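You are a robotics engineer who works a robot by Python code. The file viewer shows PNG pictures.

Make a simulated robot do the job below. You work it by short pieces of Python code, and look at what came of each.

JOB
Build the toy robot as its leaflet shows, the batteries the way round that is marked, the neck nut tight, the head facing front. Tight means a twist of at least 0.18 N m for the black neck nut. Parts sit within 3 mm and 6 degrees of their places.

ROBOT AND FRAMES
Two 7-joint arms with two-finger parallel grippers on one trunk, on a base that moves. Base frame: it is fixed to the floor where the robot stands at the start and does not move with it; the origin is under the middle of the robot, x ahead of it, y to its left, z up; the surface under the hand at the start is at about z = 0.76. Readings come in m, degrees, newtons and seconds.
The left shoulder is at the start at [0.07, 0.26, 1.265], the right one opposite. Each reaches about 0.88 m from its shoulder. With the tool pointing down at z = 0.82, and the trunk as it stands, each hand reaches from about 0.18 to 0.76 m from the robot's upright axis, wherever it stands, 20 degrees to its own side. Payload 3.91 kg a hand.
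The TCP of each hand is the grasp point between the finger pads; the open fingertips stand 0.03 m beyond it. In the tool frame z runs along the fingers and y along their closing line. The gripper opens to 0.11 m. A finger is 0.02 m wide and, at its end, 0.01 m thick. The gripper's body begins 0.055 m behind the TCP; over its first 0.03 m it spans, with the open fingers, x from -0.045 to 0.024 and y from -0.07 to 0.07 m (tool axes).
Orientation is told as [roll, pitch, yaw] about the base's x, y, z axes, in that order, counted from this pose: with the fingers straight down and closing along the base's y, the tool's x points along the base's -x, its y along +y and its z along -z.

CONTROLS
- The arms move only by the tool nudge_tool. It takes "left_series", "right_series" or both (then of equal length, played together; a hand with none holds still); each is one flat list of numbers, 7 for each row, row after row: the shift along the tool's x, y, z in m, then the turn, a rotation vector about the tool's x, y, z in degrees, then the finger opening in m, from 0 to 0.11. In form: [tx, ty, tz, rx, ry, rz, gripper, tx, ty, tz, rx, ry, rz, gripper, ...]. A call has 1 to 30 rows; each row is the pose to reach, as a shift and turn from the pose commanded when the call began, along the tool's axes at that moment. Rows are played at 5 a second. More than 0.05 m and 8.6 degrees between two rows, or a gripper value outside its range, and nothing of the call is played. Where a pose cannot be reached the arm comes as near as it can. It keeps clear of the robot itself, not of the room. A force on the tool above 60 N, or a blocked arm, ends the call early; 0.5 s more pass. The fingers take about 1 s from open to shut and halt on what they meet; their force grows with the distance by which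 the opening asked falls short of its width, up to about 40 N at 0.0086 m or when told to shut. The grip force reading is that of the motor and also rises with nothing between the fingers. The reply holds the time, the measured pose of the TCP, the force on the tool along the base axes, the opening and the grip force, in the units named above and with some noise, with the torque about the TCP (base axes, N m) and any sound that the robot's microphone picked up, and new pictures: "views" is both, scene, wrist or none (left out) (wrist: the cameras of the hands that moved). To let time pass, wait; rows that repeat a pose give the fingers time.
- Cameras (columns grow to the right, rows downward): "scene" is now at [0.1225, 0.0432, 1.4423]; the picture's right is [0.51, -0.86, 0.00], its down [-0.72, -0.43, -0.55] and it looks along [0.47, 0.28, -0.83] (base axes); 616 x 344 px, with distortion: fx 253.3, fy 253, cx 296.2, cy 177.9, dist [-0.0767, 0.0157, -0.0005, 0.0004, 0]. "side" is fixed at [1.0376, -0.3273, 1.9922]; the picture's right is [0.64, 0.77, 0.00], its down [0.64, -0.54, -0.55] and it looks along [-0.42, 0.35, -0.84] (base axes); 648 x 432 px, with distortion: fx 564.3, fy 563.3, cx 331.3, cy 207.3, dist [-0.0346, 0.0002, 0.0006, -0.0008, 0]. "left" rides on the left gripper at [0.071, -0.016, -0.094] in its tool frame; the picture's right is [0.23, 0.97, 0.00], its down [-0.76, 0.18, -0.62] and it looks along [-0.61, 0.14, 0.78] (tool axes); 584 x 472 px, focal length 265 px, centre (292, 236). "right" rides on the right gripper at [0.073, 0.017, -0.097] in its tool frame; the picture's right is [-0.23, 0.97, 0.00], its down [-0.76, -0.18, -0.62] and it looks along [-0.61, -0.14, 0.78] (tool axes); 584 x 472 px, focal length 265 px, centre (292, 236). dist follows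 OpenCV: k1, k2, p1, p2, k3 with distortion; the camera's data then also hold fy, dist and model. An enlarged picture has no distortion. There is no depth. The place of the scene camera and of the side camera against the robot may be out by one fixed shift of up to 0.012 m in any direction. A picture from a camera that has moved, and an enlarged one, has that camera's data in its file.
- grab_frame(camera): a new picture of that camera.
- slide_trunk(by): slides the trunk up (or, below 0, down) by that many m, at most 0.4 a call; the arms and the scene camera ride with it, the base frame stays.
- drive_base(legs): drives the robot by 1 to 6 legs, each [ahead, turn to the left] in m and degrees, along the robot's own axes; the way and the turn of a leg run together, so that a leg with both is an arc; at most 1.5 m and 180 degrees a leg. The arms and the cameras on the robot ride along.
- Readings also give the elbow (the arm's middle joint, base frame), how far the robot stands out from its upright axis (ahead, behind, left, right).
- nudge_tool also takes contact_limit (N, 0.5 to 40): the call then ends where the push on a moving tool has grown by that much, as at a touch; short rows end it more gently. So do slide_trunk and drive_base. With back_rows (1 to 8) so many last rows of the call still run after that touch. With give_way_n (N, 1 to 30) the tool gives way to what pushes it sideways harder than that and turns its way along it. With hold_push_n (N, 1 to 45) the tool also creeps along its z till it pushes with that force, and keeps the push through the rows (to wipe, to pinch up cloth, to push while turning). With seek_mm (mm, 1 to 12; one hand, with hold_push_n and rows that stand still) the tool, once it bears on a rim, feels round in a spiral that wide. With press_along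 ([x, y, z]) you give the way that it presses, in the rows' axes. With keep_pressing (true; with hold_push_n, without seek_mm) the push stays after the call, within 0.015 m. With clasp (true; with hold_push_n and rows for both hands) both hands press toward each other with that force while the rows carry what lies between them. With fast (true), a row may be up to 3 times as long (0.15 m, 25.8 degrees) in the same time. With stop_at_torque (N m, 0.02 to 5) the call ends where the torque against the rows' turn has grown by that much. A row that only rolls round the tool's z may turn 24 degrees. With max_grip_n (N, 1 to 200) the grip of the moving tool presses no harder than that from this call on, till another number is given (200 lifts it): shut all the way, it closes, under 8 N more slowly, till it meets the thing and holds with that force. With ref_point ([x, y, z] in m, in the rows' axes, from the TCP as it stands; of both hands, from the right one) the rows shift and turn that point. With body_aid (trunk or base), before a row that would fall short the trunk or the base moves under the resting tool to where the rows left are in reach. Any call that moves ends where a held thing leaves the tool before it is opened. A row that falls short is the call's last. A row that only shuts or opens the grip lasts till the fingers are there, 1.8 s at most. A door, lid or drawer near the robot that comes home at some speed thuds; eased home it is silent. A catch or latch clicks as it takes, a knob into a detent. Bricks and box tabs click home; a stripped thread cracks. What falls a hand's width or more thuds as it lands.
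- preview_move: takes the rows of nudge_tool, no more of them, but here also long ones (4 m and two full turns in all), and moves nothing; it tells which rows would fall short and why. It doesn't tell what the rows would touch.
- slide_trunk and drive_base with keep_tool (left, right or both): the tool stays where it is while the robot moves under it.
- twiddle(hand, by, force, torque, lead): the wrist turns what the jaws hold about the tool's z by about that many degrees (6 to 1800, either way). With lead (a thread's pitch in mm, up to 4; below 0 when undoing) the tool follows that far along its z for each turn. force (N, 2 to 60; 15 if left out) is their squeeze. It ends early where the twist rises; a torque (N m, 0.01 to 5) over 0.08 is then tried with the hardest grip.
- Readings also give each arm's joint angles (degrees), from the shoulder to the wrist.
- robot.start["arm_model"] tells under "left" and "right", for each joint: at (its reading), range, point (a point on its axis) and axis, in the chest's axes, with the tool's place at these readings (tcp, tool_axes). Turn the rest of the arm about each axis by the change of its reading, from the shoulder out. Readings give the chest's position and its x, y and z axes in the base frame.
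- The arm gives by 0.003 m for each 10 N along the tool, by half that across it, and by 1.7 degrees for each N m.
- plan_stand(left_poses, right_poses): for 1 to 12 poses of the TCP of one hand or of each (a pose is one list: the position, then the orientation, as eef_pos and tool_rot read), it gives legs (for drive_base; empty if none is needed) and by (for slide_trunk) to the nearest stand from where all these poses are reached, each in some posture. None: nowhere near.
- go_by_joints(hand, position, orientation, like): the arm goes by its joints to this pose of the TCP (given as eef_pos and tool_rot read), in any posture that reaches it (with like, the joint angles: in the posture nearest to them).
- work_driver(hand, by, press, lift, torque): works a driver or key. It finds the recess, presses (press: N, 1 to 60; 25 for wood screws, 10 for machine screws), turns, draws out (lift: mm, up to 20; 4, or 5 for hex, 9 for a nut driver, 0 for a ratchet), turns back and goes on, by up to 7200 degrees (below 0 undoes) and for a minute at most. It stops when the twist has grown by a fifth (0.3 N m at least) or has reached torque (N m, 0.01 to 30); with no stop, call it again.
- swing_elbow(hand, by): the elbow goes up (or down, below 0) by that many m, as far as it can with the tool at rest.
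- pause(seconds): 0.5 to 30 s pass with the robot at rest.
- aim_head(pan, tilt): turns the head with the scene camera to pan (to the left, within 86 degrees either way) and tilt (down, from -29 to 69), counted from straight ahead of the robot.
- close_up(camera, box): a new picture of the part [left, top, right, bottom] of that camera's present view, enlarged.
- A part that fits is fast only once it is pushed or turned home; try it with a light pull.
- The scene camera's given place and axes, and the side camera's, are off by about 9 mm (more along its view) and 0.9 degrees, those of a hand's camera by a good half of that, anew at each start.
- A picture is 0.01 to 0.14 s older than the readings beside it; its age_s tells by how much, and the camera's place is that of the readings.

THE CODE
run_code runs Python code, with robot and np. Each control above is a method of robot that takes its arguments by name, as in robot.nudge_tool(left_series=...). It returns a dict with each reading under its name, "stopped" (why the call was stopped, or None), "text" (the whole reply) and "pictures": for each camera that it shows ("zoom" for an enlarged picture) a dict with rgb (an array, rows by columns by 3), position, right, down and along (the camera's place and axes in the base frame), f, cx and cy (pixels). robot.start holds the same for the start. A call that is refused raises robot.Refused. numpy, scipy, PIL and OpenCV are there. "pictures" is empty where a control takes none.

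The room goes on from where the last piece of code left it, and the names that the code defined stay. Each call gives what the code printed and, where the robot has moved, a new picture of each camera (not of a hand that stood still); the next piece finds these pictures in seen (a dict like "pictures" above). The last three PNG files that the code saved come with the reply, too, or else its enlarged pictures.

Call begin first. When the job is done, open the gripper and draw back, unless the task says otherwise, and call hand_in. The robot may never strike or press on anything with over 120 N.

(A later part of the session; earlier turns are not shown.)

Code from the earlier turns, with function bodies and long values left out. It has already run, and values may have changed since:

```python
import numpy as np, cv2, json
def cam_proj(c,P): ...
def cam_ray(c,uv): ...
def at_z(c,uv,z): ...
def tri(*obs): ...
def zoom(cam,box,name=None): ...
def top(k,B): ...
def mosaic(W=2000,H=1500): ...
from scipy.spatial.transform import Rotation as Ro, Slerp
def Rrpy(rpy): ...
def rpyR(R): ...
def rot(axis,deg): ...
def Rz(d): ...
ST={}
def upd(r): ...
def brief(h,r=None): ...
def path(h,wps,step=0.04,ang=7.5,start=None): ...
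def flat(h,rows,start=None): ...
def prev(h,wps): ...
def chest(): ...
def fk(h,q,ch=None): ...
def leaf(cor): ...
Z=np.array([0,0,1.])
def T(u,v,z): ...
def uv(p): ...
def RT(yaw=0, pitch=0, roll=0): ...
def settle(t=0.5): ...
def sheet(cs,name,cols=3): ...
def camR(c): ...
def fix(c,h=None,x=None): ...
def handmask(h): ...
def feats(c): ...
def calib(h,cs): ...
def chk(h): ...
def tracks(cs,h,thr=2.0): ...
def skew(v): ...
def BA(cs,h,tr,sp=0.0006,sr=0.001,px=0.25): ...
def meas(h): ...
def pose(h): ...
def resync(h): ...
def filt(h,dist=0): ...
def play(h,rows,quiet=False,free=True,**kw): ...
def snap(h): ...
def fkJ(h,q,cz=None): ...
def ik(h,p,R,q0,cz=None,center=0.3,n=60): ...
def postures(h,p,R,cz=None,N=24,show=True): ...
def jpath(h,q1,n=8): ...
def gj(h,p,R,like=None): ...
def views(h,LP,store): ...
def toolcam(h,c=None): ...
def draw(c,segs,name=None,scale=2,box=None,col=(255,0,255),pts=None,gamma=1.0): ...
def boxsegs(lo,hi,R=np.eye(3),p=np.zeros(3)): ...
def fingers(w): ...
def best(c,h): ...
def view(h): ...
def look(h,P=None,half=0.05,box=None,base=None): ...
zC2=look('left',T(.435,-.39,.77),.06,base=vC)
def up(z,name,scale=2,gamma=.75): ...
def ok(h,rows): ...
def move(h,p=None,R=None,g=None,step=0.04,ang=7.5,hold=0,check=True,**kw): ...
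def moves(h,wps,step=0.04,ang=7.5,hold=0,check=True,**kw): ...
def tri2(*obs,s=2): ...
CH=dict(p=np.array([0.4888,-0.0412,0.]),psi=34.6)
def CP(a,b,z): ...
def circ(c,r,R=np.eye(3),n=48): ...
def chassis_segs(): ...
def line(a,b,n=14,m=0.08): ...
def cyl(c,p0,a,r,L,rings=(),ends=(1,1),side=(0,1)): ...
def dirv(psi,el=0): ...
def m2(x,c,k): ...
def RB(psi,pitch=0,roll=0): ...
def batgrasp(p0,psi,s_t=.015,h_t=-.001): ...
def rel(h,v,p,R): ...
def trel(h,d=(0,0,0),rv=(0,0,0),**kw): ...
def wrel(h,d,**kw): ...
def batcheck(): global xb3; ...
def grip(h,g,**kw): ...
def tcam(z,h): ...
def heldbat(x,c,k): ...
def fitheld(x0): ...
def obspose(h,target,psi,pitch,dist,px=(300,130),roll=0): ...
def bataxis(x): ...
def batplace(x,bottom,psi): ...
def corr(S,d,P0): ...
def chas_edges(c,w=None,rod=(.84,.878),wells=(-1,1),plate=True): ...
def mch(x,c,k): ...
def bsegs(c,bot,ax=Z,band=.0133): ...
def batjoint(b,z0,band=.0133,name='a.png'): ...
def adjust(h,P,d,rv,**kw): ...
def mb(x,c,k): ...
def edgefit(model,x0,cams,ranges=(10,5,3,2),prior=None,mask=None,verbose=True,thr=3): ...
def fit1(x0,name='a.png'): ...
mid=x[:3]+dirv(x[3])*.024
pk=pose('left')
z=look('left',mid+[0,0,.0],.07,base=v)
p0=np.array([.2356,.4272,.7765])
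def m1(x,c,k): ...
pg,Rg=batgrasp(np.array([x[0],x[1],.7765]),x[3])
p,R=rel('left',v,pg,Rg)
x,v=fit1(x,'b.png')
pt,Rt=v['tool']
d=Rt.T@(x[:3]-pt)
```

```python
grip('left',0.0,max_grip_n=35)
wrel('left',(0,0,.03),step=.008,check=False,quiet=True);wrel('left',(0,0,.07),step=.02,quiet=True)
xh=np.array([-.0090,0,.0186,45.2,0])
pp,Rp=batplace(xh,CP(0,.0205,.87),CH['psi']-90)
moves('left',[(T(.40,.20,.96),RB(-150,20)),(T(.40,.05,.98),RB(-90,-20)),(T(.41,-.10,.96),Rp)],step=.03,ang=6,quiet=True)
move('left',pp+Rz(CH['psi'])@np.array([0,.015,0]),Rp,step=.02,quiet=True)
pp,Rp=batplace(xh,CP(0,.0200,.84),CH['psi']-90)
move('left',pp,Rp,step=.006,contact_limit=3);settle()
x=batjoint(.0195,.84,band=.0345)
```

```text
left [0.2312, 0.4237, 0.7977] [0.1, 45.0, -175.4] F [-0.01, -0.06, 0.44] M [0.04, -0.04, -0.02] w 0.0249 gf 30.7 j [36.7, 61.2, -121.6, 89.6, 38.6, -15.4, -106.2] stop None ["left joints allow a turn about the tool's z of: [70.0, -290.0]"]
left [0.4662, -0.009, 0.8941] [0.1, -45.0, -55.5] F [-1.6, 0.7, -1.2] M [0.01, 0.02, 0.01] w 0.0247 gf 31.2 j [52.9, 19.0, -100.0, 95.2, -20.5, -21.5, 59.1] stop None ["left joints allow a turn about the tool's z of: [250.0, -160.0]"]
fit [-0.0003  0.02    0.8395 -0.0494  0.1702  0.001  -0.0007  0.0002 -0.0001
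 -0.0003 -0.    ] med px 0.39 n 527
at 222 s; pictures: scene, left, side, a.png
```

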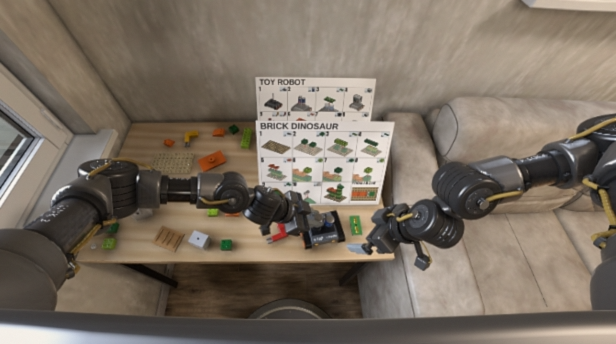

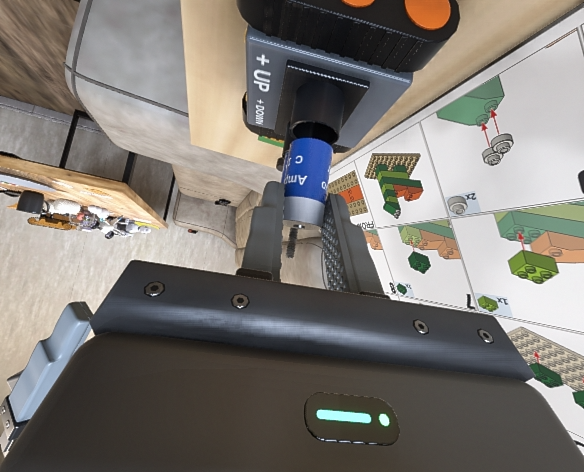

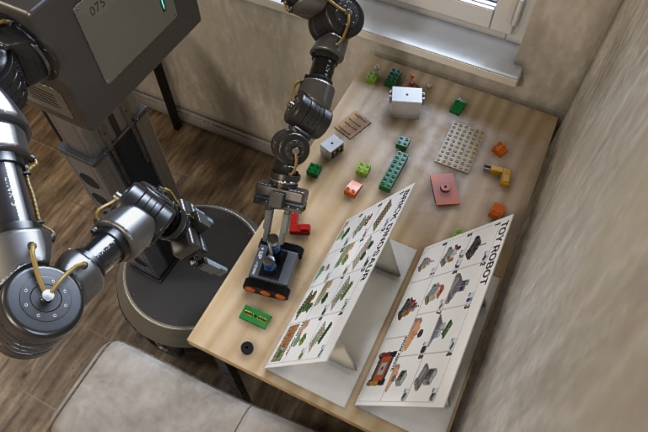

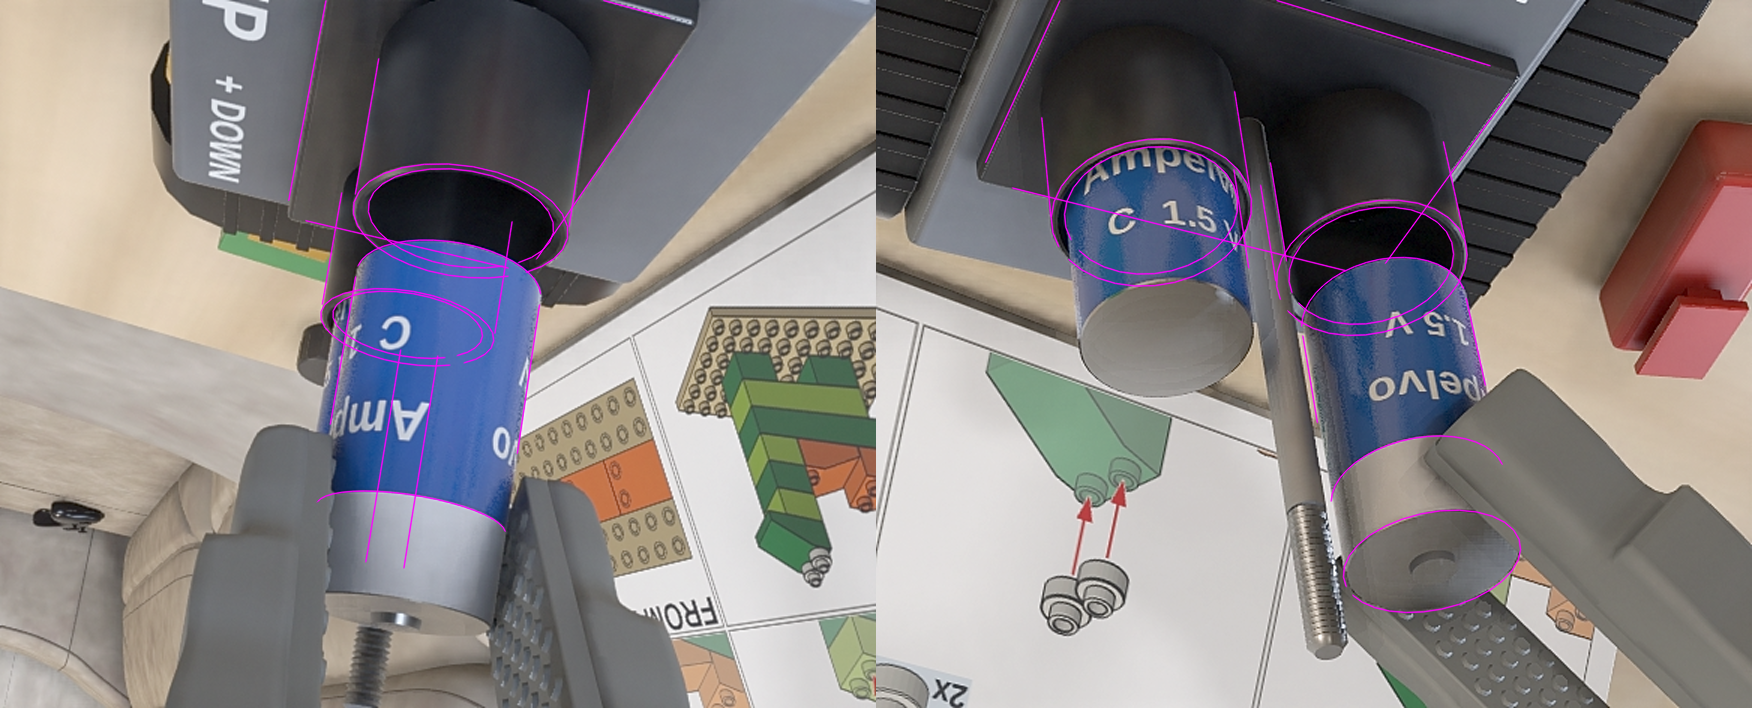

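```python
adjust('left',CP(*x[:3]),(-x[0],.0195-x[1],.833-x[2]),(0,0,0),step=.004,check=False,quiet=True);settle()
x=batjoint(.0195,.833,band=.0345)
if abs(x[0])<.0012 and abs(x[1]-.0195)<.0012:
    adjust('left',CP(*x[:3]),(-x[0],.0195-x[1],0),(0,0,0),check=False,quiet=True)
    r=wrel('left',(0,0,-.023),step=.002,contact_limit=4,check=False,free=False)
    if not r['stopped']: r=wrel('left',(0,0,-.006),step=.001,contact_limit=2.5,check=False,free=False)
    settle();brief('left')
    sheet([look('left',CP(0,.02,.84),.05),look('right',CP(0,.005,.84),.055)],'b.png',2)
```

```text
fit [ 0.0009  0.0197  0.833  -0.1404  0.1871  0.0003 -0.0006 -0.     -0.
 -0.0003 -0.0002] med px 0.46 n 549
left [0.466, -0.0106, 0.8634] [0.0, -44.9, -55.5] F [0.2, 1.7, -1.2] M [0.04, 0.01, 0.0] w 0.0247 gf 31.0 j [50.2, 17.7, -100.6, 89.8, -17.9, -19.0, 55.4] stop None ["left joints allow a turn about the tool's z of: [250.0, -170.0]"]
left [0.4661, -0.0099, 0.8608] [0.0, -45.0, -55.4] F [0.4, 0.3, 0.6] M [0.0, -0.03, 0.01] w 0.0247 gf 31.2 j [49.8, 17.6, -100.6, 89.1, -17.5, -18.5, 54.8] stop stopped in row 6 (left hand): the force on the tool changed by as much as was asked; the commanded pose now lies on the row's line, as far along as the tool got ["left joints allow a turn about the tool's z of: [250.0, -170.0]", "stopped in row 6 (left hand): the force on the tool changed by as much as was asked; the commanded pose now lies on the row's line, as far along as the tool got"]
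left [0.466, -0.0099, 0.8608] [0.1, -45.0, -55.3] F [1.09, -0.75, 0.84] M [-0.02, -0.1, -0.01] w 0.0247 gf 30.6 j [49.7, 17.8, -100.6, 89.3, -17.3, -18.6, 54.7] stop None []
at 229 s; pictures: scene, left, side, a.png, b.png
```

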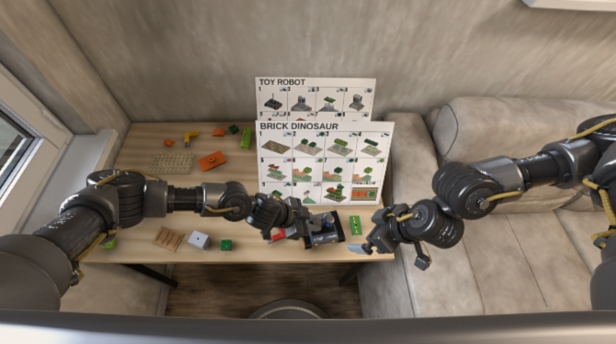

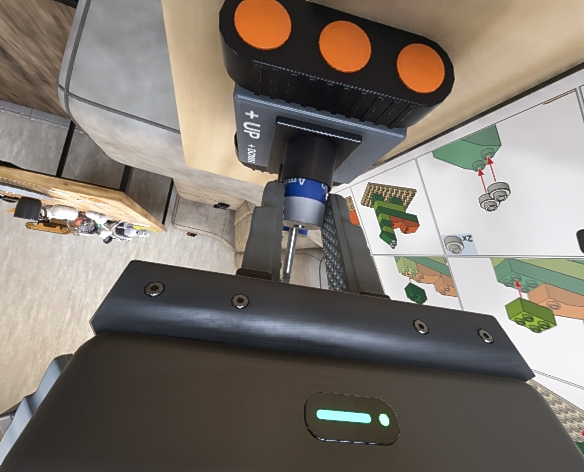

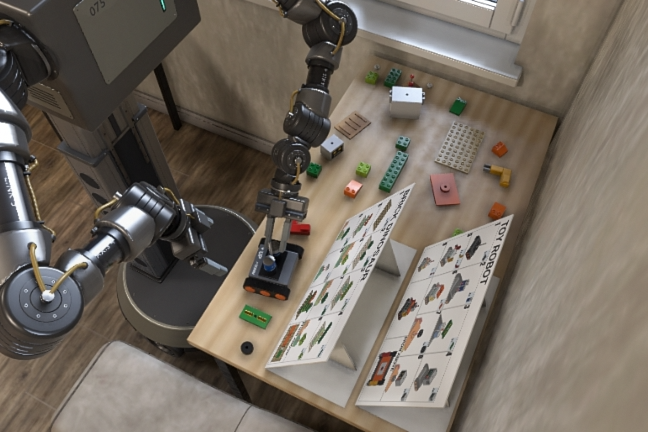

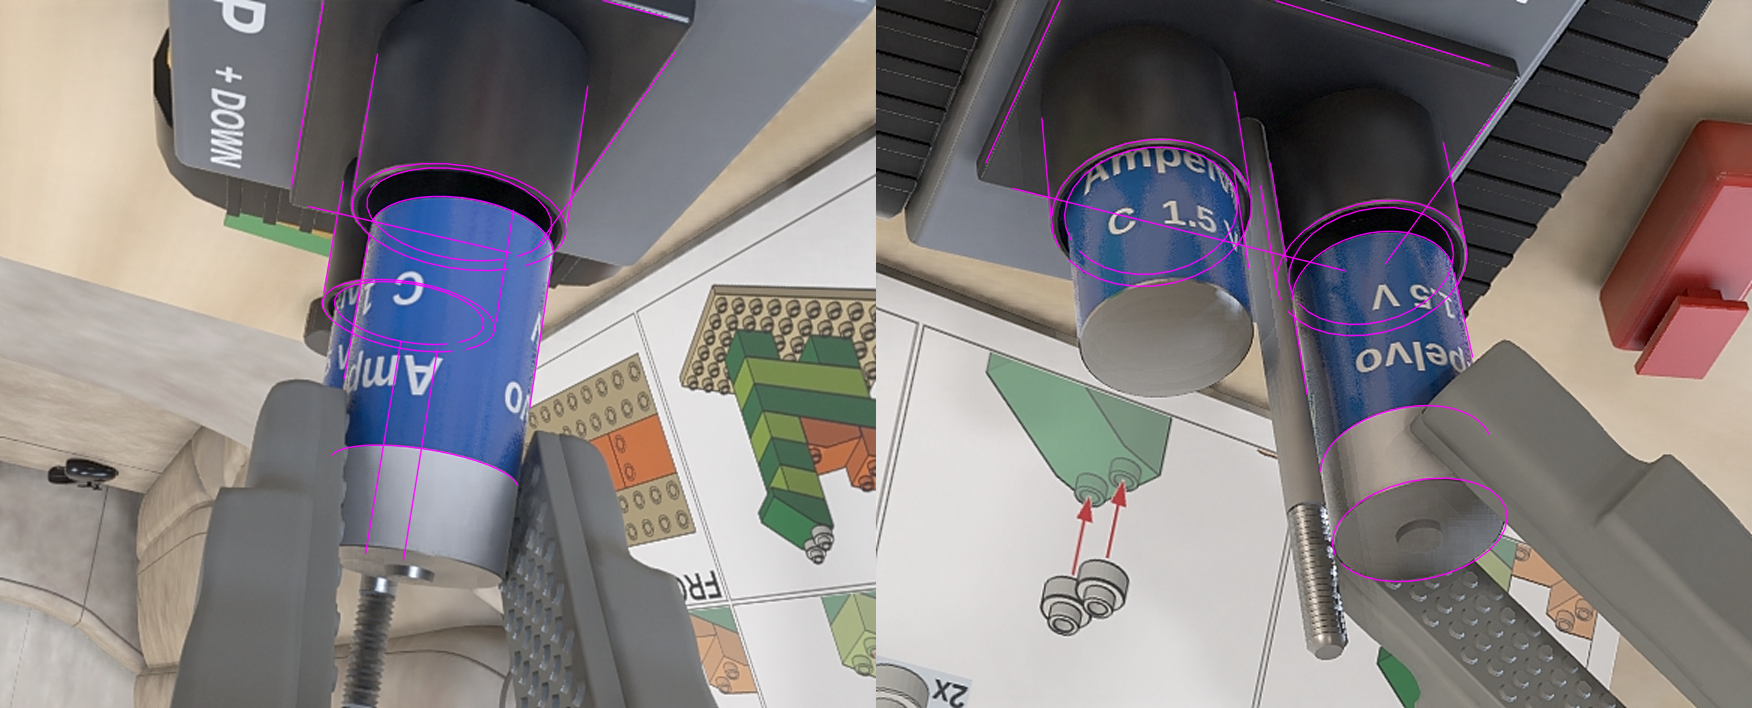

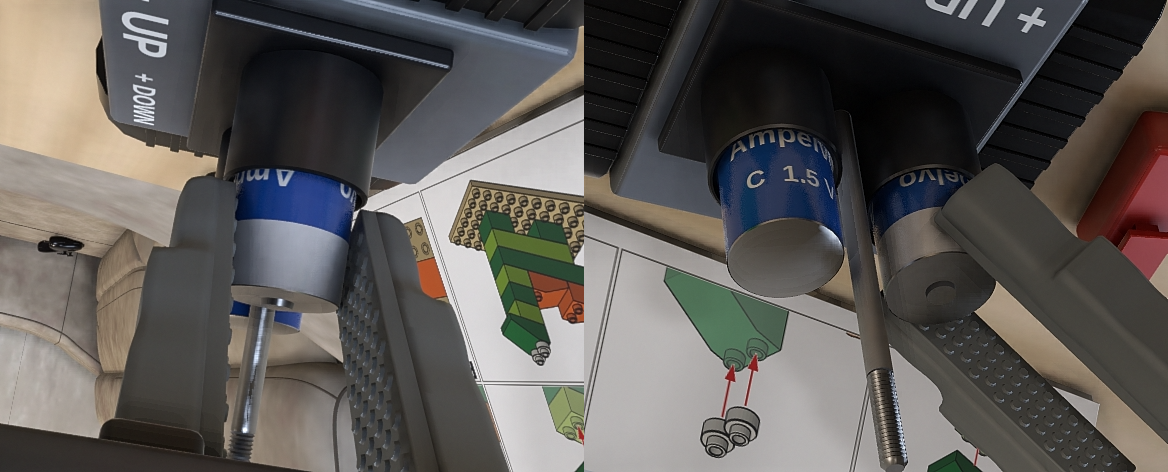

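```python
grip('left',.045,quiet=True);settle()
p,R=pose('left')
moves('left',[(p-R[:,2]*.04,R)],step=.01,contact_limit=5,check=False,quiet=True)
moves('left',[(CP(0,.13,.92),RB(CH['psi']-90,-45),.11)],step=.02);settle()
zl=look('left',CP(0,0,.86),.06);zr=look('right',CP(0,0,.85),.06)
def mb(x,c,k):
    S=chas_edges(c,rod=(.86,.878))
    for b,zz_ in((-.0195,x[0]),(.0195,x[1])): S+=cyl(c,CP(0,b,zz_-.02),Z,.0132,.02,ends=(0,2))
    return corr(S,x[2+3*k:5+3*k],0)
x=edgefit(mb,[.854,.853]+[0]*6,[zl,zr],prior=[.003]*2+[.0005]*6,ranges=(7,4,2))
sheet([draw(z,mb(x,z,k),scale=1.5,gamma=.7) for k,z in enumerate((zl,zr))],'a.png',2)
zb=look('right',T(.435,-.385,.77),.06);up(zb,'b.png');
```

```text
left [0.4161, 0.0652, 0.9188] [0.1, -45.1, -55.5] F [-0.5, 1.5, 0.6] M [-0.02, 0.03, -0.03] w 0.1099 gf 0.2 j [54.0, 33.2, -99.8, 108.3, -20.7, -21.1, 57.2] stop None ["left joints allow a turn about the tool's z of: [240.0, -120.0]"]
fit [ 0.8542  0.853   0.0005 -0.001   0.0009 -0.0002 -0.0008  0.0001] med px 0.49 n 703
at 234 s; pictures: scene, left, side, a.png, b.png
```

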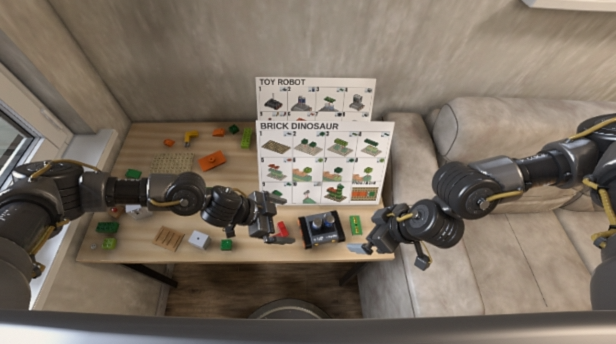

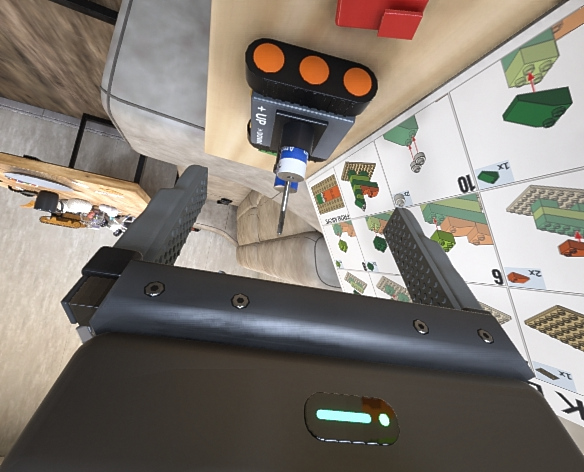

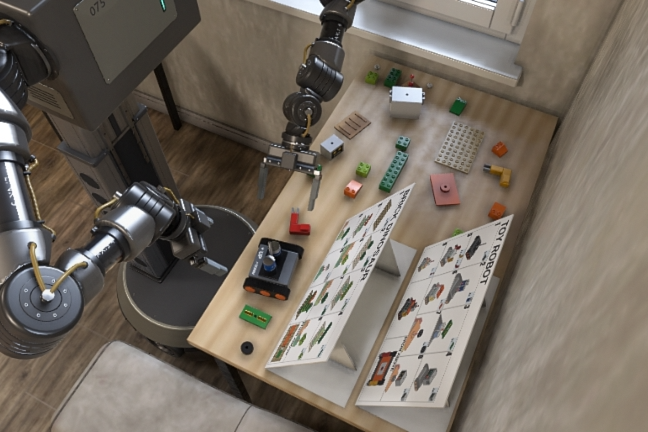

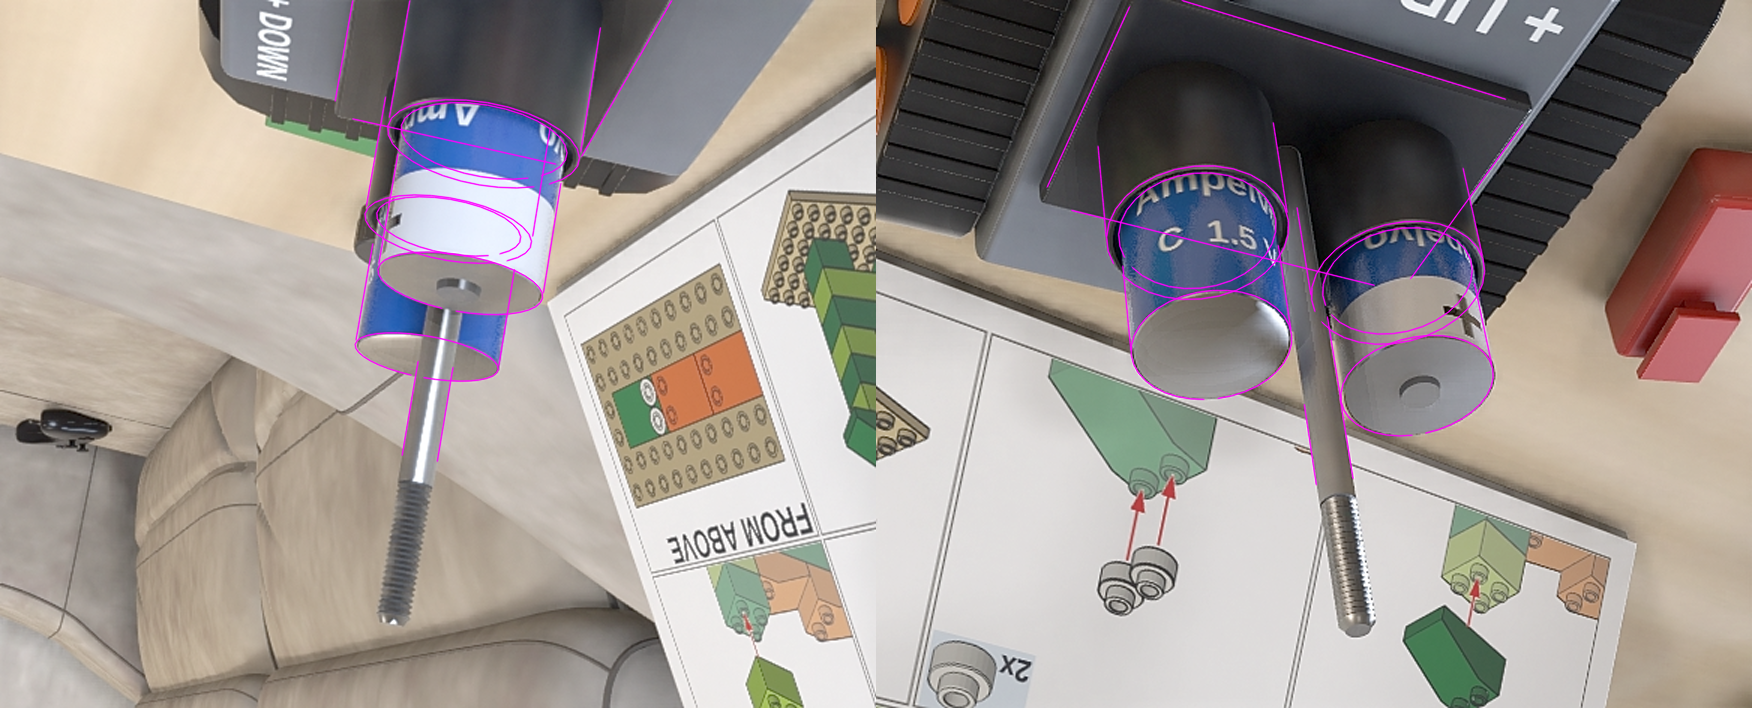

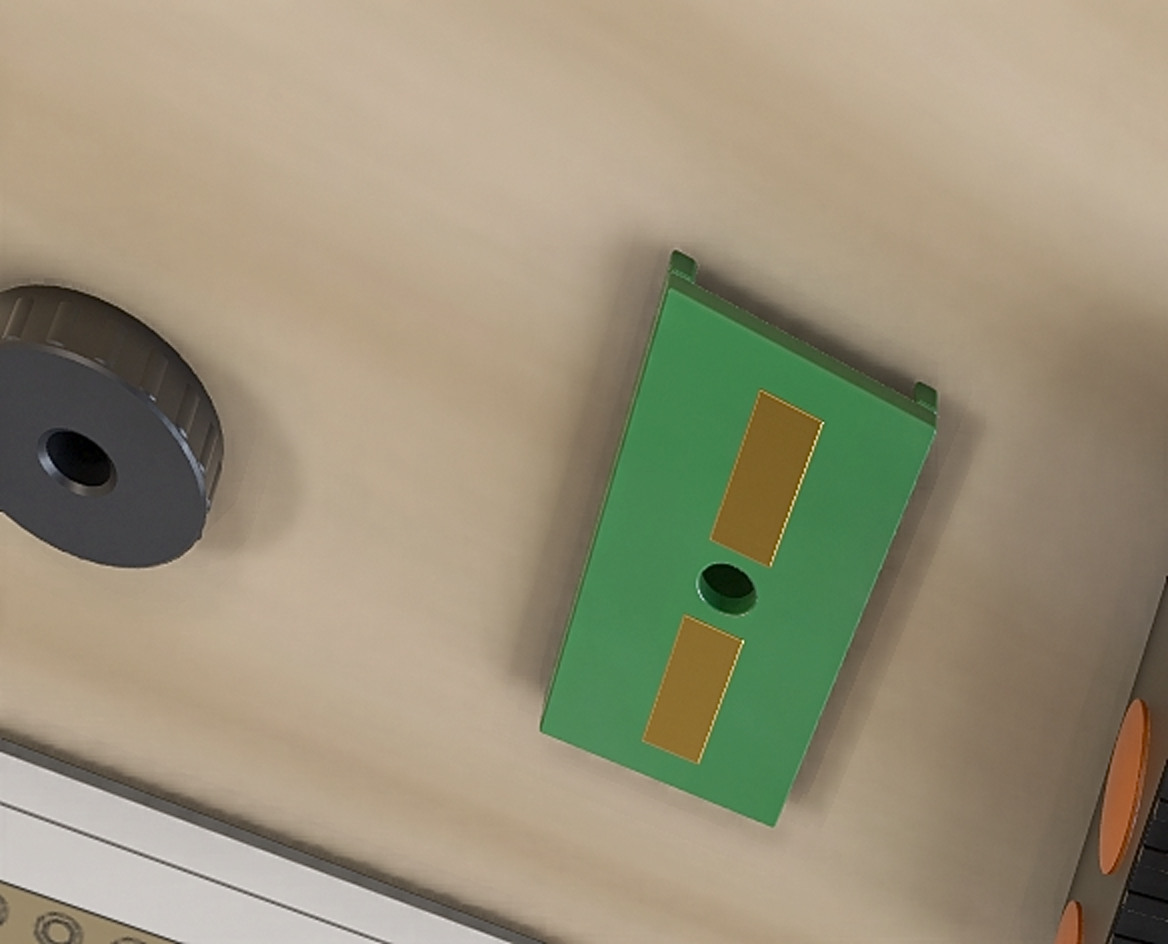

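```python
BP={}
for k,a,b in [('f+',(566,116),(936,431)),('b+',(1033,381),(774,826)),('b-',(896,567),(541,730)),('f-',(436,321),(671,288)),('hole',(739,353),(727,589)),('nut',(588,826),(78,461))]:
    BP[k],e=tri2((zC2,a),(zb,b));print(k,BP[k],uv(BP[k]),e)
d=(BP['b+']-BP['f+']+BP['b-']-BP['f-'])/2;e=(BP['b+']-BP['b-']+BP['f+']-BP['f-'])/2
print(np.linalg.norm(d),np.linalg.norm(e),np.degrees(np.arctan2(d[1],d[0])))
def rect(c,R,a,b,z=0,n=12):
    K=[np.array(c)+R@np.array([i*a,j*b,z]) for i,j in((1,1),(1,-1),(-1,-1),(-1,1),(1,1))];return [line(K[i],K[i+1],n) for i in range(4)]
def brsegs(c,R,x): 
    S=rect(c,R,x[0],x[1])+[circ(c,x[2],R,24)[:-1]]
    for sg in(-1,1): S+=rect(c+R@np.array([sg*x[3],0,x[6]]),R,x[4],x[5],n=6)
    return S
def mbr(x,c,k): return corr(brsegs(x[:3],Rz(x[3]),x[4:11]),x[11+3*k:14+3*k],0)
xbr=edgefit(mbr,list(BP['hole'])+[np.degrees(np.arctan2(d[1],d[0])),np.linalg.norm(d)/2,np.linalg.norm(e)/2,.0036,.0158,.0105,.004,.0003]+[0]*6,[zC2,zb],prior=[.003]*3+[3]+[.002]*6+[.0003]+[.0002]*6)
sheet([draw(z,mbr(xbr,z,k),scale=1.5,gamma=.7) for k,z in enumerate((zC2,zb))],'a.png',2)
for psi in (xbr[3],xbr[3]+180):
    print(psi);postures('right',xbr[:3]+[0,0,.025],RB(psi),N=10)
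for psi in (-55.4,124.6):
    print(psi);postures('right',CP(0,0,.93),RB(psi),N=10)
```

```text
f+ [ 0.5176 -0.145   0.7678] [ 0.4092 -0.3485  0.7678] [0.0002 0.0002]
b+ [ 0.5783 -0.1165  0.7681] [ 0.4762 -0.3481  0.7681] [0.0001 0.0001]
b- [ 0.5925 -0.1465  0.768 ] [ 0.4767 -0.3813  0.768 ] [0.0002 0.0002]
f- [ 0.5314 -0.175   0.7678] [ 0.4092 -0.3815  0.7678] [0.0002 0.0002]
hole [ 0.5551 -0.1458  0.768 ] [ 0.4429 -0.3649  0.768 ] [0.0002 0.0002]
nut [ 0.6033 -0.2036  0.7723] [ 0.4625 -0.4377  0.7723] [0.0002 0.0002]
0.06724020507262649 0.0331169761659195 25.059814355241826
fit [ 0.5548 -0.1458  0.7683 25.0942  0.0341  0.0168  0.0036  0.0171  0.0111
  0.0041  0.0004  0.0001 -0.      0.     -0.0001  0.     -0.    ] med px 0.17 n 239
25.094177762775235
   [  9.  -0.   2.  82. -44. -91.  39.] mg 23 elbow uvz [ 0.15 -0.4   1.01] j5 [ 0.38 -0.41  0.98]
   [ 52.  27. -91.  78. -62. -29. 132.] mg 22 elbow uvz [ 0.33 -0.55  1.16] j5 [ 0.47 -0.39  1.05]
205.09417776277525
   [  57.   26. -102.   79.  -58.  -24.  -43.] mg 26 elbow uvz [ 0.35 -0.55  1.18] j5 [ 0.47 -0.39  1.05]
   [ 21. -23.  20.  72.  83. -62.  84.] mg 0 elbow uvz [ 0.22 -0.26  1.06] j5 [ 0.45 -0.3   1.02]
-55.4
124.6
   [  81.   10. -117.  101.  -63.  -14.   78.] mg 21 elbow uvz [ 0.43 -0.45  1.31] j5 [ 0.45 -0.24  1.2 ]
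at 234 s; pictures: a.png
```

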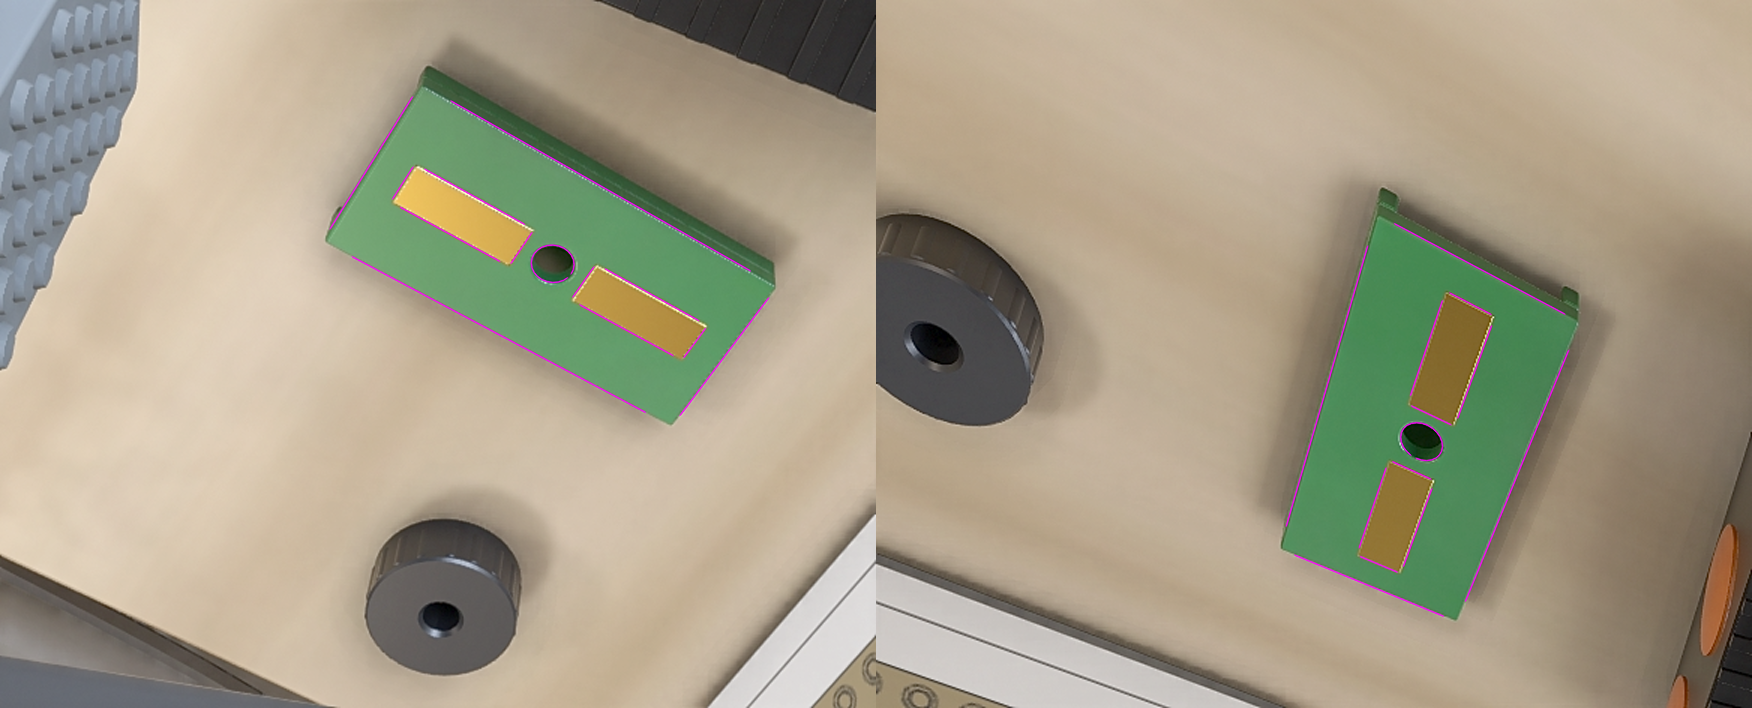

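```python
BRD=xbr[4:11].copy()
def fitbr(x0,name='a.png',prior=(.002,.002,.0005,2)):
    v=view('right');z=look('right',x0[:3],.045,base=v);m=lambda x,c,k: brsegs(x[:3],Rz(x[3]),BRD)
    x=edgefit(m,x0,[z],ranges=(14,7,3,2),prior=prior);draw(z,m(x,z,0),name,scale=1.5);return x,v
xg=xbr[:4].copy()
moves('right',[(T(.40,-.37,.95),RB(45,-5),.048),(xg[:3]+[0,0,.09],RB(xg[3])),(xg[:3]+[0,0,.055],RB(xg[3]))],step=.025,ang=6);settle()
xg,v=fitbr(xg)
p,R=rel('right',v,[xg[0],xg[1],xg[2]+.0270],RB(xg[3]))
move('right',p,R,step=.005,contact_limit=3);settle()
xg,v=fitbr(xg,'b.png');pt,Rt=v['tool'];d=Rt.T@(xg[:3]-pt);print(d,Rt.T@dirv(xg[3]))
```

```text
right [0.5547, -0.1465, 0.824] [0.0, 0.3, 25.3] F [0.0, 0.3, 0.7] M [0.01, 0.03, -0.01] w 0.0484 gf 0.0 j [69.1, 25.0, -118.9, 87.9, -51.5, -17.5, 149.5] stop None ["right joints allow a turn about the tool's z of: [30.0, -330.0]"]
fit [ 0.5548 -0.1452  0.7677 25.225 ] med px 0.19 n 119
right [0.5548, -0.1456, 0.7954] [0.0, 0.2, 25.3] F [0.4, -0.3, 0.0] M [0.0, -0.03, 0.04] w 0.0484 gf 0.1 j [65.9, 22.9, -120.4, 81.8, -47.6, -16.6, 146.3] stop None ["right joints allow a turn about the tool's z of: [60.0, -330.0]"]
fit [ 0.5548 -0.1457  0.7679 25.2483] med px 0.19 n 120
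[-0.0002 -0.0004  0.027 ] [-1.      0.0004 -0.0018]
at 240 s; pictures: scene, right, side, a.png, b.png
```

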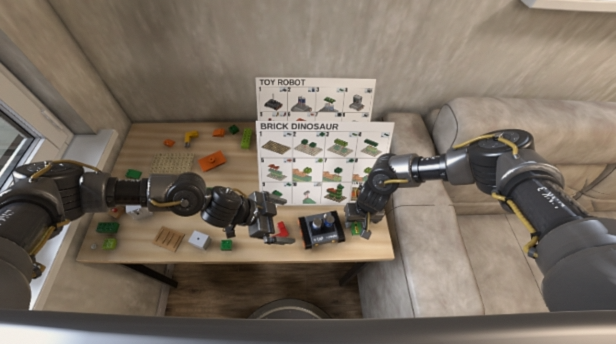

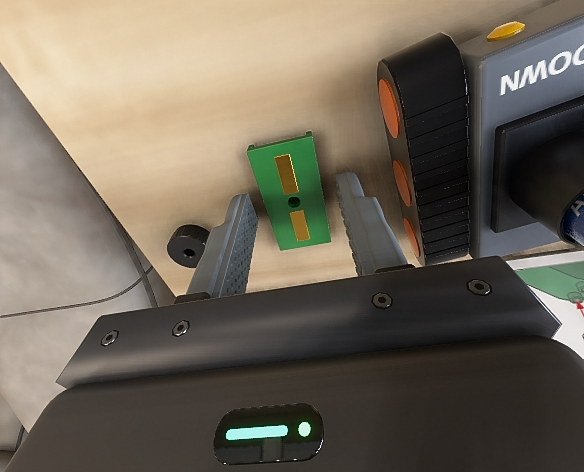

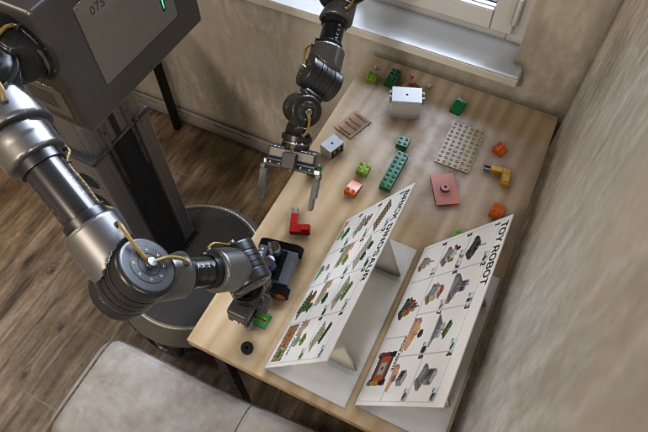

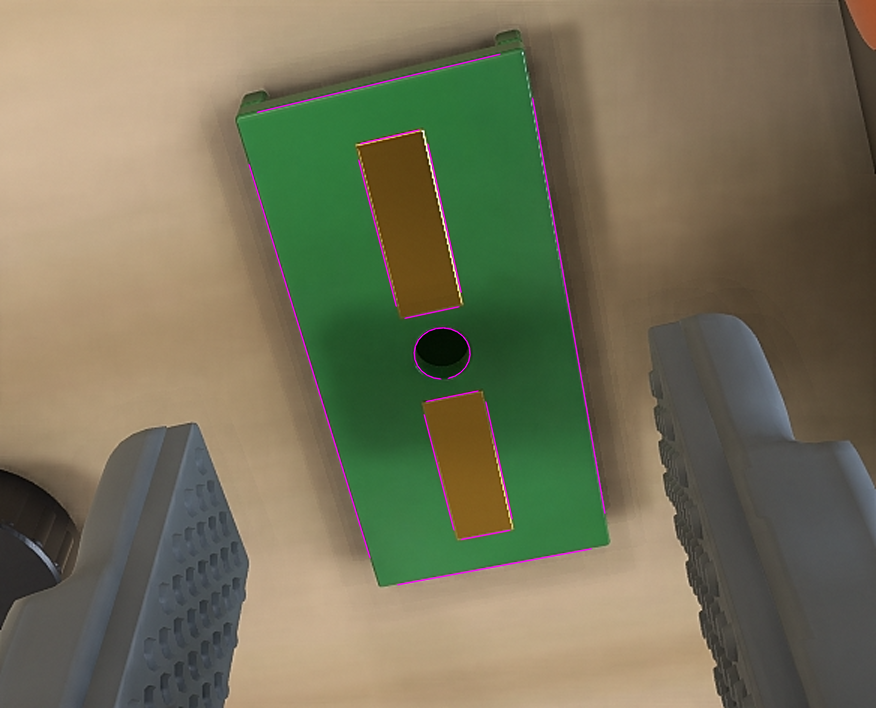

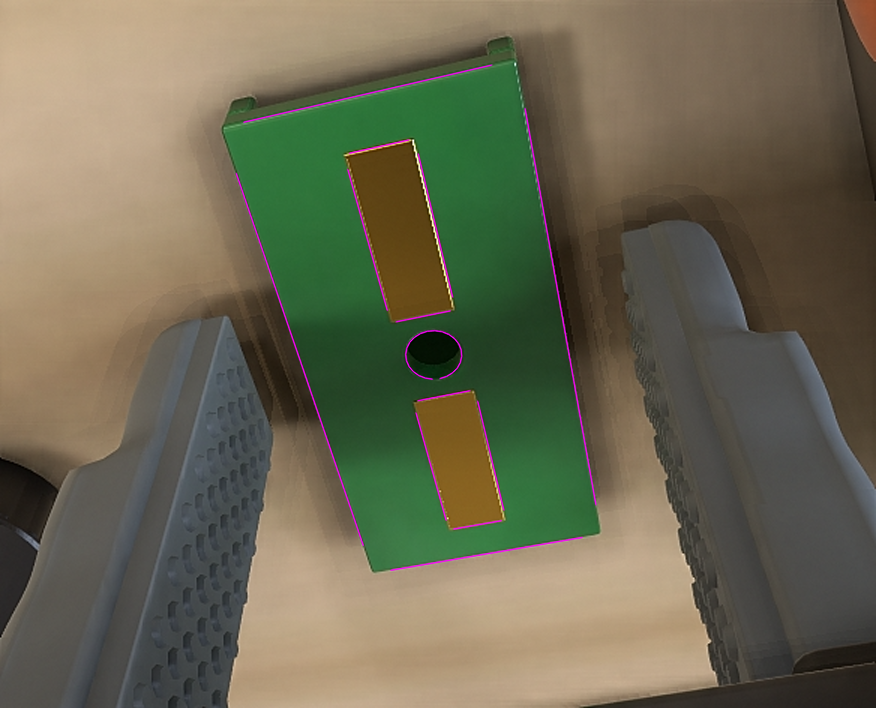

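```python
trel('right',(d[0],d[1],.0036),step=.001,contact_limit=2.5,check=False,free=False)
grip('right',0.0,max_grip_n=18)
wrel('right',(0,0,.03),step=.008,check=False,quiet=True);wrel('right',(0,0,.14),step=.025);settle()
def RV(x): return Ro.from_rotvec(np.radians(x)).as_matrix()
RTT=np.diag([-1.,1,-1])  # object axes (heading along -tool x, up along -tool z) in the tool frame
def heldbr(x,c,k): return brsegs(x[:3],RV(x[3:6])@RTT,BRD)
pt,Rt=pose('right');z=tcam(look('right',pt+Rt@np.array([0,0,.0235]),.045),'right')
xh=edgefit(heldbr,[0,0,.0234,0,0,0],[z],ranges=(14,7,3,2),prior=[.002,.002,.002,3,3,3]);draw(z,heldbr(xh,z,0),'a.png',scale=1.5);
```

```text
right [0.5564, -0.1455, 0.7913] [0.0, 0.2, 25.3] F [0.8, -0.7, -1.3] M [-0.02, 0.0, 0.0] w 0.0484 gf 0.0 j [65.5, 22.7, -120.5, 81.0, -47.3, -16.4, 145.8] stop None ["right joints allow a turn about the tool's z of: [240.0, -330.0]"]
right [0.5567, -0.1456, 0.7909] [-0.1, 0.2, 25.3] F [-0.14, -0.02, 0.18] M [-0.02, -0.01, 0.0] w 0.0332 gf 16.4 j [65.5, 22.6, -120.4, 80.8, -47.3, -16.3, 145.7] stop None ["right joints allow a turn about the tool's z of: [240.0, -330.0]"]
right [0.5551, -0.1459, 0.9626] [0.0, 0.2, 25.3] F [0.1, 0.7, -0.8] M [0.02, -0.01, -0.03] w 0.0332 gf 15.8 j [83.5, 30.0, -114.1, 107.8, -65.4, -13.3, 163.6] stop None ["right joints allow a turn about the tool's z of: [10.0, -340.0]"]
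fit [ 0.0007 -0.      0.023   0.1972 -0.2678 -0.0715] med px 0.22 n 119
at 246 s; pictures: scene, right, side, a.png
```

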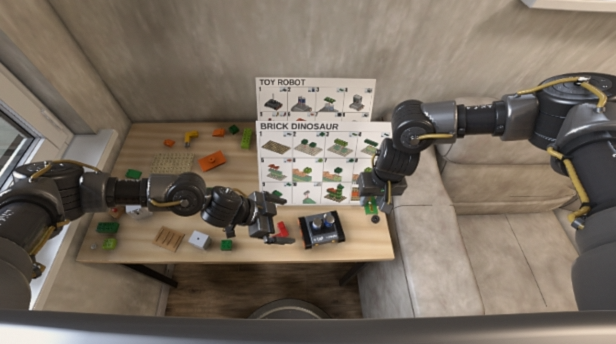

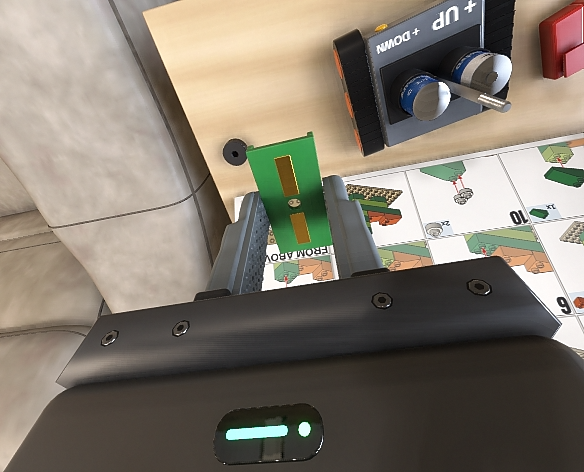

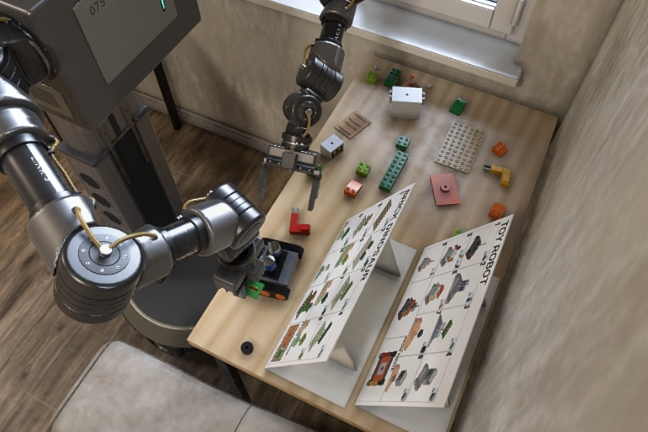

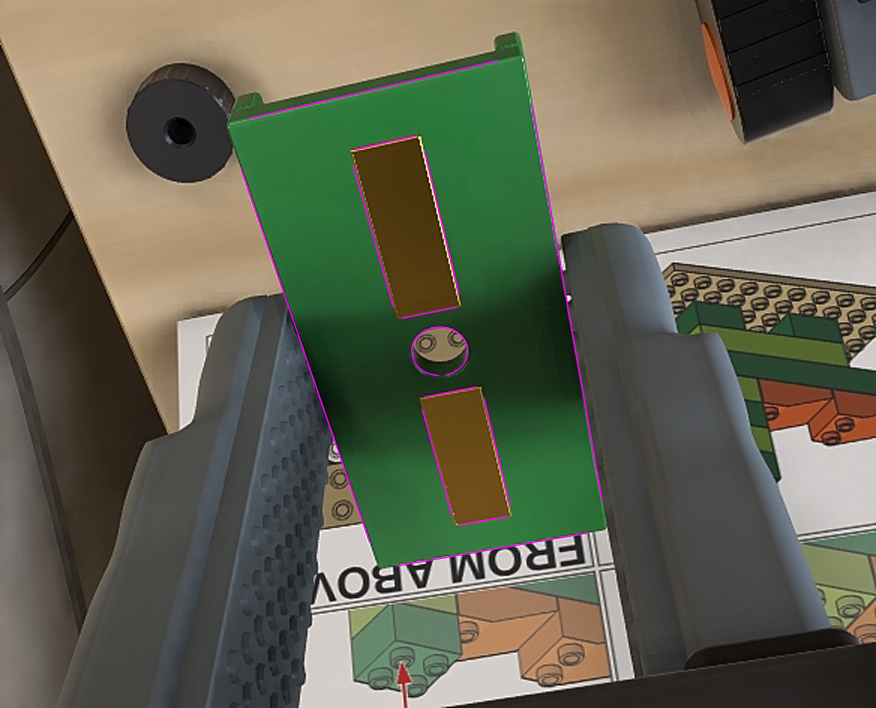

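```python
def obox(p,R,lo,hi): return ('b',np.array(p),R,np.array(lo),np.array(hi))
def ocyl(p,R,r,z0,z1): return ('c',np.array(p),R,r,(z0,z1))
def visible(c,P,occ,eps=.0004):
    d=c['position']-P;L=np.linalg.norm(d,axis=1,keepdims=True);t=np.r_[np.arange(.001,.02,.001),np.arange(.02,.25,.002)]
    Q=P[:,None]+(d/L)[:,None]*np.minimum(t[None,:],L-.02)[...,None];hid=np.zeros(len(P),bool)
    for k,p,R,a,b in occ:
        q=(Q-p)@R
        if k=='b': ins=((q>a+eps)&(q<b-eps)).all(2)
        else: ins=(np.hypot(q[...,0],q[...,1])<a-eps)&(q[...,2]>b[0]+eps)&(q[...,2]<b[1]-eps)
        hid|=ins.any(1)
    return ~hid
def handocc(h,tool=None):
    p,R=tool or meas(h);w=ST[h+'_grip_width']/2
    return [obox(p,R,(-.012,w-.001,-.06),(.012,w+.013,.032)),obox(p,R,(-.012,-w-.013,-.06),(.012,-w+.001,.032)),obox(p,R,(-.012,w,-.06),(.012,w+.019,.008)),obox(p,R,(-.012,-w-.019,-.06),(.012,-w,.008)),obox(p,R,(-.046,-.072,-.13),(.027,.072,-.053))]
def CR(): return Rz(CH['psi'])
def chas_occ():
    o=[obox(CP(0,0,0),CR(),(-.0245,-.038,.79),(.0245,.038,.8044)),ocyl(CP(0,0,0),np.eye(3),.003,.8,.905)]
    for b in(-.0195,.0195): o+=[ocyl(CP(0,b,0),np.eye(3),.0155,.8,.8297),ocyl(CP(0,b,0),np.eye(3),.0131,.8,.853)]
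    return o
def rod_edges(c,z0=.858):
    S=cyl(c,CP(0,0,z0),Z,.003,.8805-z0,ends=(0,0)) if z0<.875 else []
    return S+cyl(c,CP(0,0,max(z0,.883)),Z,RODR,.903-max(z0,.883),ends=(0,0))
RODR=.00285
def ref_bat(c):
    S=chas_edges(c,rod=(.81,.85))+rod_edges(c)
    for b,zz_ in((-.0195,.8542),(.0195,.853)): S+=cyl(c,CP(0,b,zz_-.02),Z,.0132,.02,ends=(0,2))
    return S
def joint(part,pocc,x0,cams,ref,rocc,prior=(.003,.003,.003,2,2,2),ranges=(8,5,3,2),name='a.png',cp=.0006,scale=1.5,cr=.1):
    """part(c,p,R)->edges ; pose x=(a,b,z,rv) in chassis axes"""
    def PR(x): return CP(*x[:3]),CR()@RV(x[3:6])
    P0=CP(0,0,.86)
    def raw(x,c): return ref(c)+part(c,*PR(x))
    def m(x,c,k): return corr(raw(x,c),x[6+6*k:12+6*k],P0)
    occ=rocc+pocc(*PR(x0))+handocc('left')+handocc('right')
    x0f=np.r_[x0,np.zeros(6*len(cams))]
    vis=[visible(c,np.concatenate(raw(x0f,c)),occ) for c in cams]
    x=edgefit(m,x0f,cams,ranges=ranges,prior=list(prior)+([cp]*3+[cr]*3)*len(cams),mask=lambda k,q,P:vis[k],verbose=False)
    print('pose mm',np.round(x[:3]*1000,2),'deg',np.round(x[3:6],2),'cam',np.round(x[6:].reshape(-1,6)[:,:3]*1000,1).tolist())
    ims=[]
    for k,c in enumerate(cams):
        S=m(x,c,k);out=[];i=0
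        for s_ in S:
            vv=vis[k][i:i+len(s_)];i+=len(s_)
            out+=[s_[j:j+2] for j in range(len(s_)-1) if vv[j] and vv[j+1]]
        ims.append(draw(c,out,scale=scale,gamma=.7))
    if name: sheet(ims,name,2)
    return x[:6]
def brpart(c,p,R):
    R=R@Rz(90);return brsegs(p,R,BRD)+[line(p+R@np.array([sx*BRD[0],sy*BRD[1],0]),p+R@np.array([sx*BRD[0],sy*BRD[1],-.008]),5) for sx in(-1,1) for sy in(-1,1)]+[line(p+R@np.array([sx*BRD[0],-.013,-.003]),p+R@np.array([sx*BRD[0],.013,-.003]),8) for sx in(-1,1)]
def brocc(p,R): return [obox(p,R,(-.0168,-.034,-.003),(.0168,.034,0)),obox(p,R,(-.0168,-.034,-.008),(-.014,.034,0)),obox(p,R,(.014,-.034,-.008),(.0168,.034,0))]
Rp=RB(CH['psi']+90)
moves('right',[(T(.43,-.33,.965),RB(90)),(CP(0,0,.955),Rp)],step=.02,ang=6,quiet=True)
move('right',CP(0,0,.917)-Rp@xh[:3],Rp,step=.005,contact_limit=3);settle()
zl=look('left',CP(0,0,.885),.052);zr=look('right',CP(0,-.004,.895),.055)
x=joint(brpart,brocc,[0,0,.917,0,0,0],[zl,zr],ref_bat,chas_occ())
```

```text
right [0.4885, -0.0401, 0.9402] [0.1, -0.1, 124.4] F [0.2, 0.1, -0.3] M [-0.03, 0.03, -0.01] w 0.0332 gf 16.1 j [85.2, 8.8, -122.0, 102.9, -58.8, -11.5, 80.6] stop None ["right joints allow a turn about the tool's z of: [100.0, -260.0]"]
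pose mm [  0.2    1.63 915.96] deg [-0.38 -0.95 -0.59] cam [[0.6, -1.7, 1.0], [-0.3, -0.3, 1.0]]
at 252 s; pictures: scene, right, side, a.png
```

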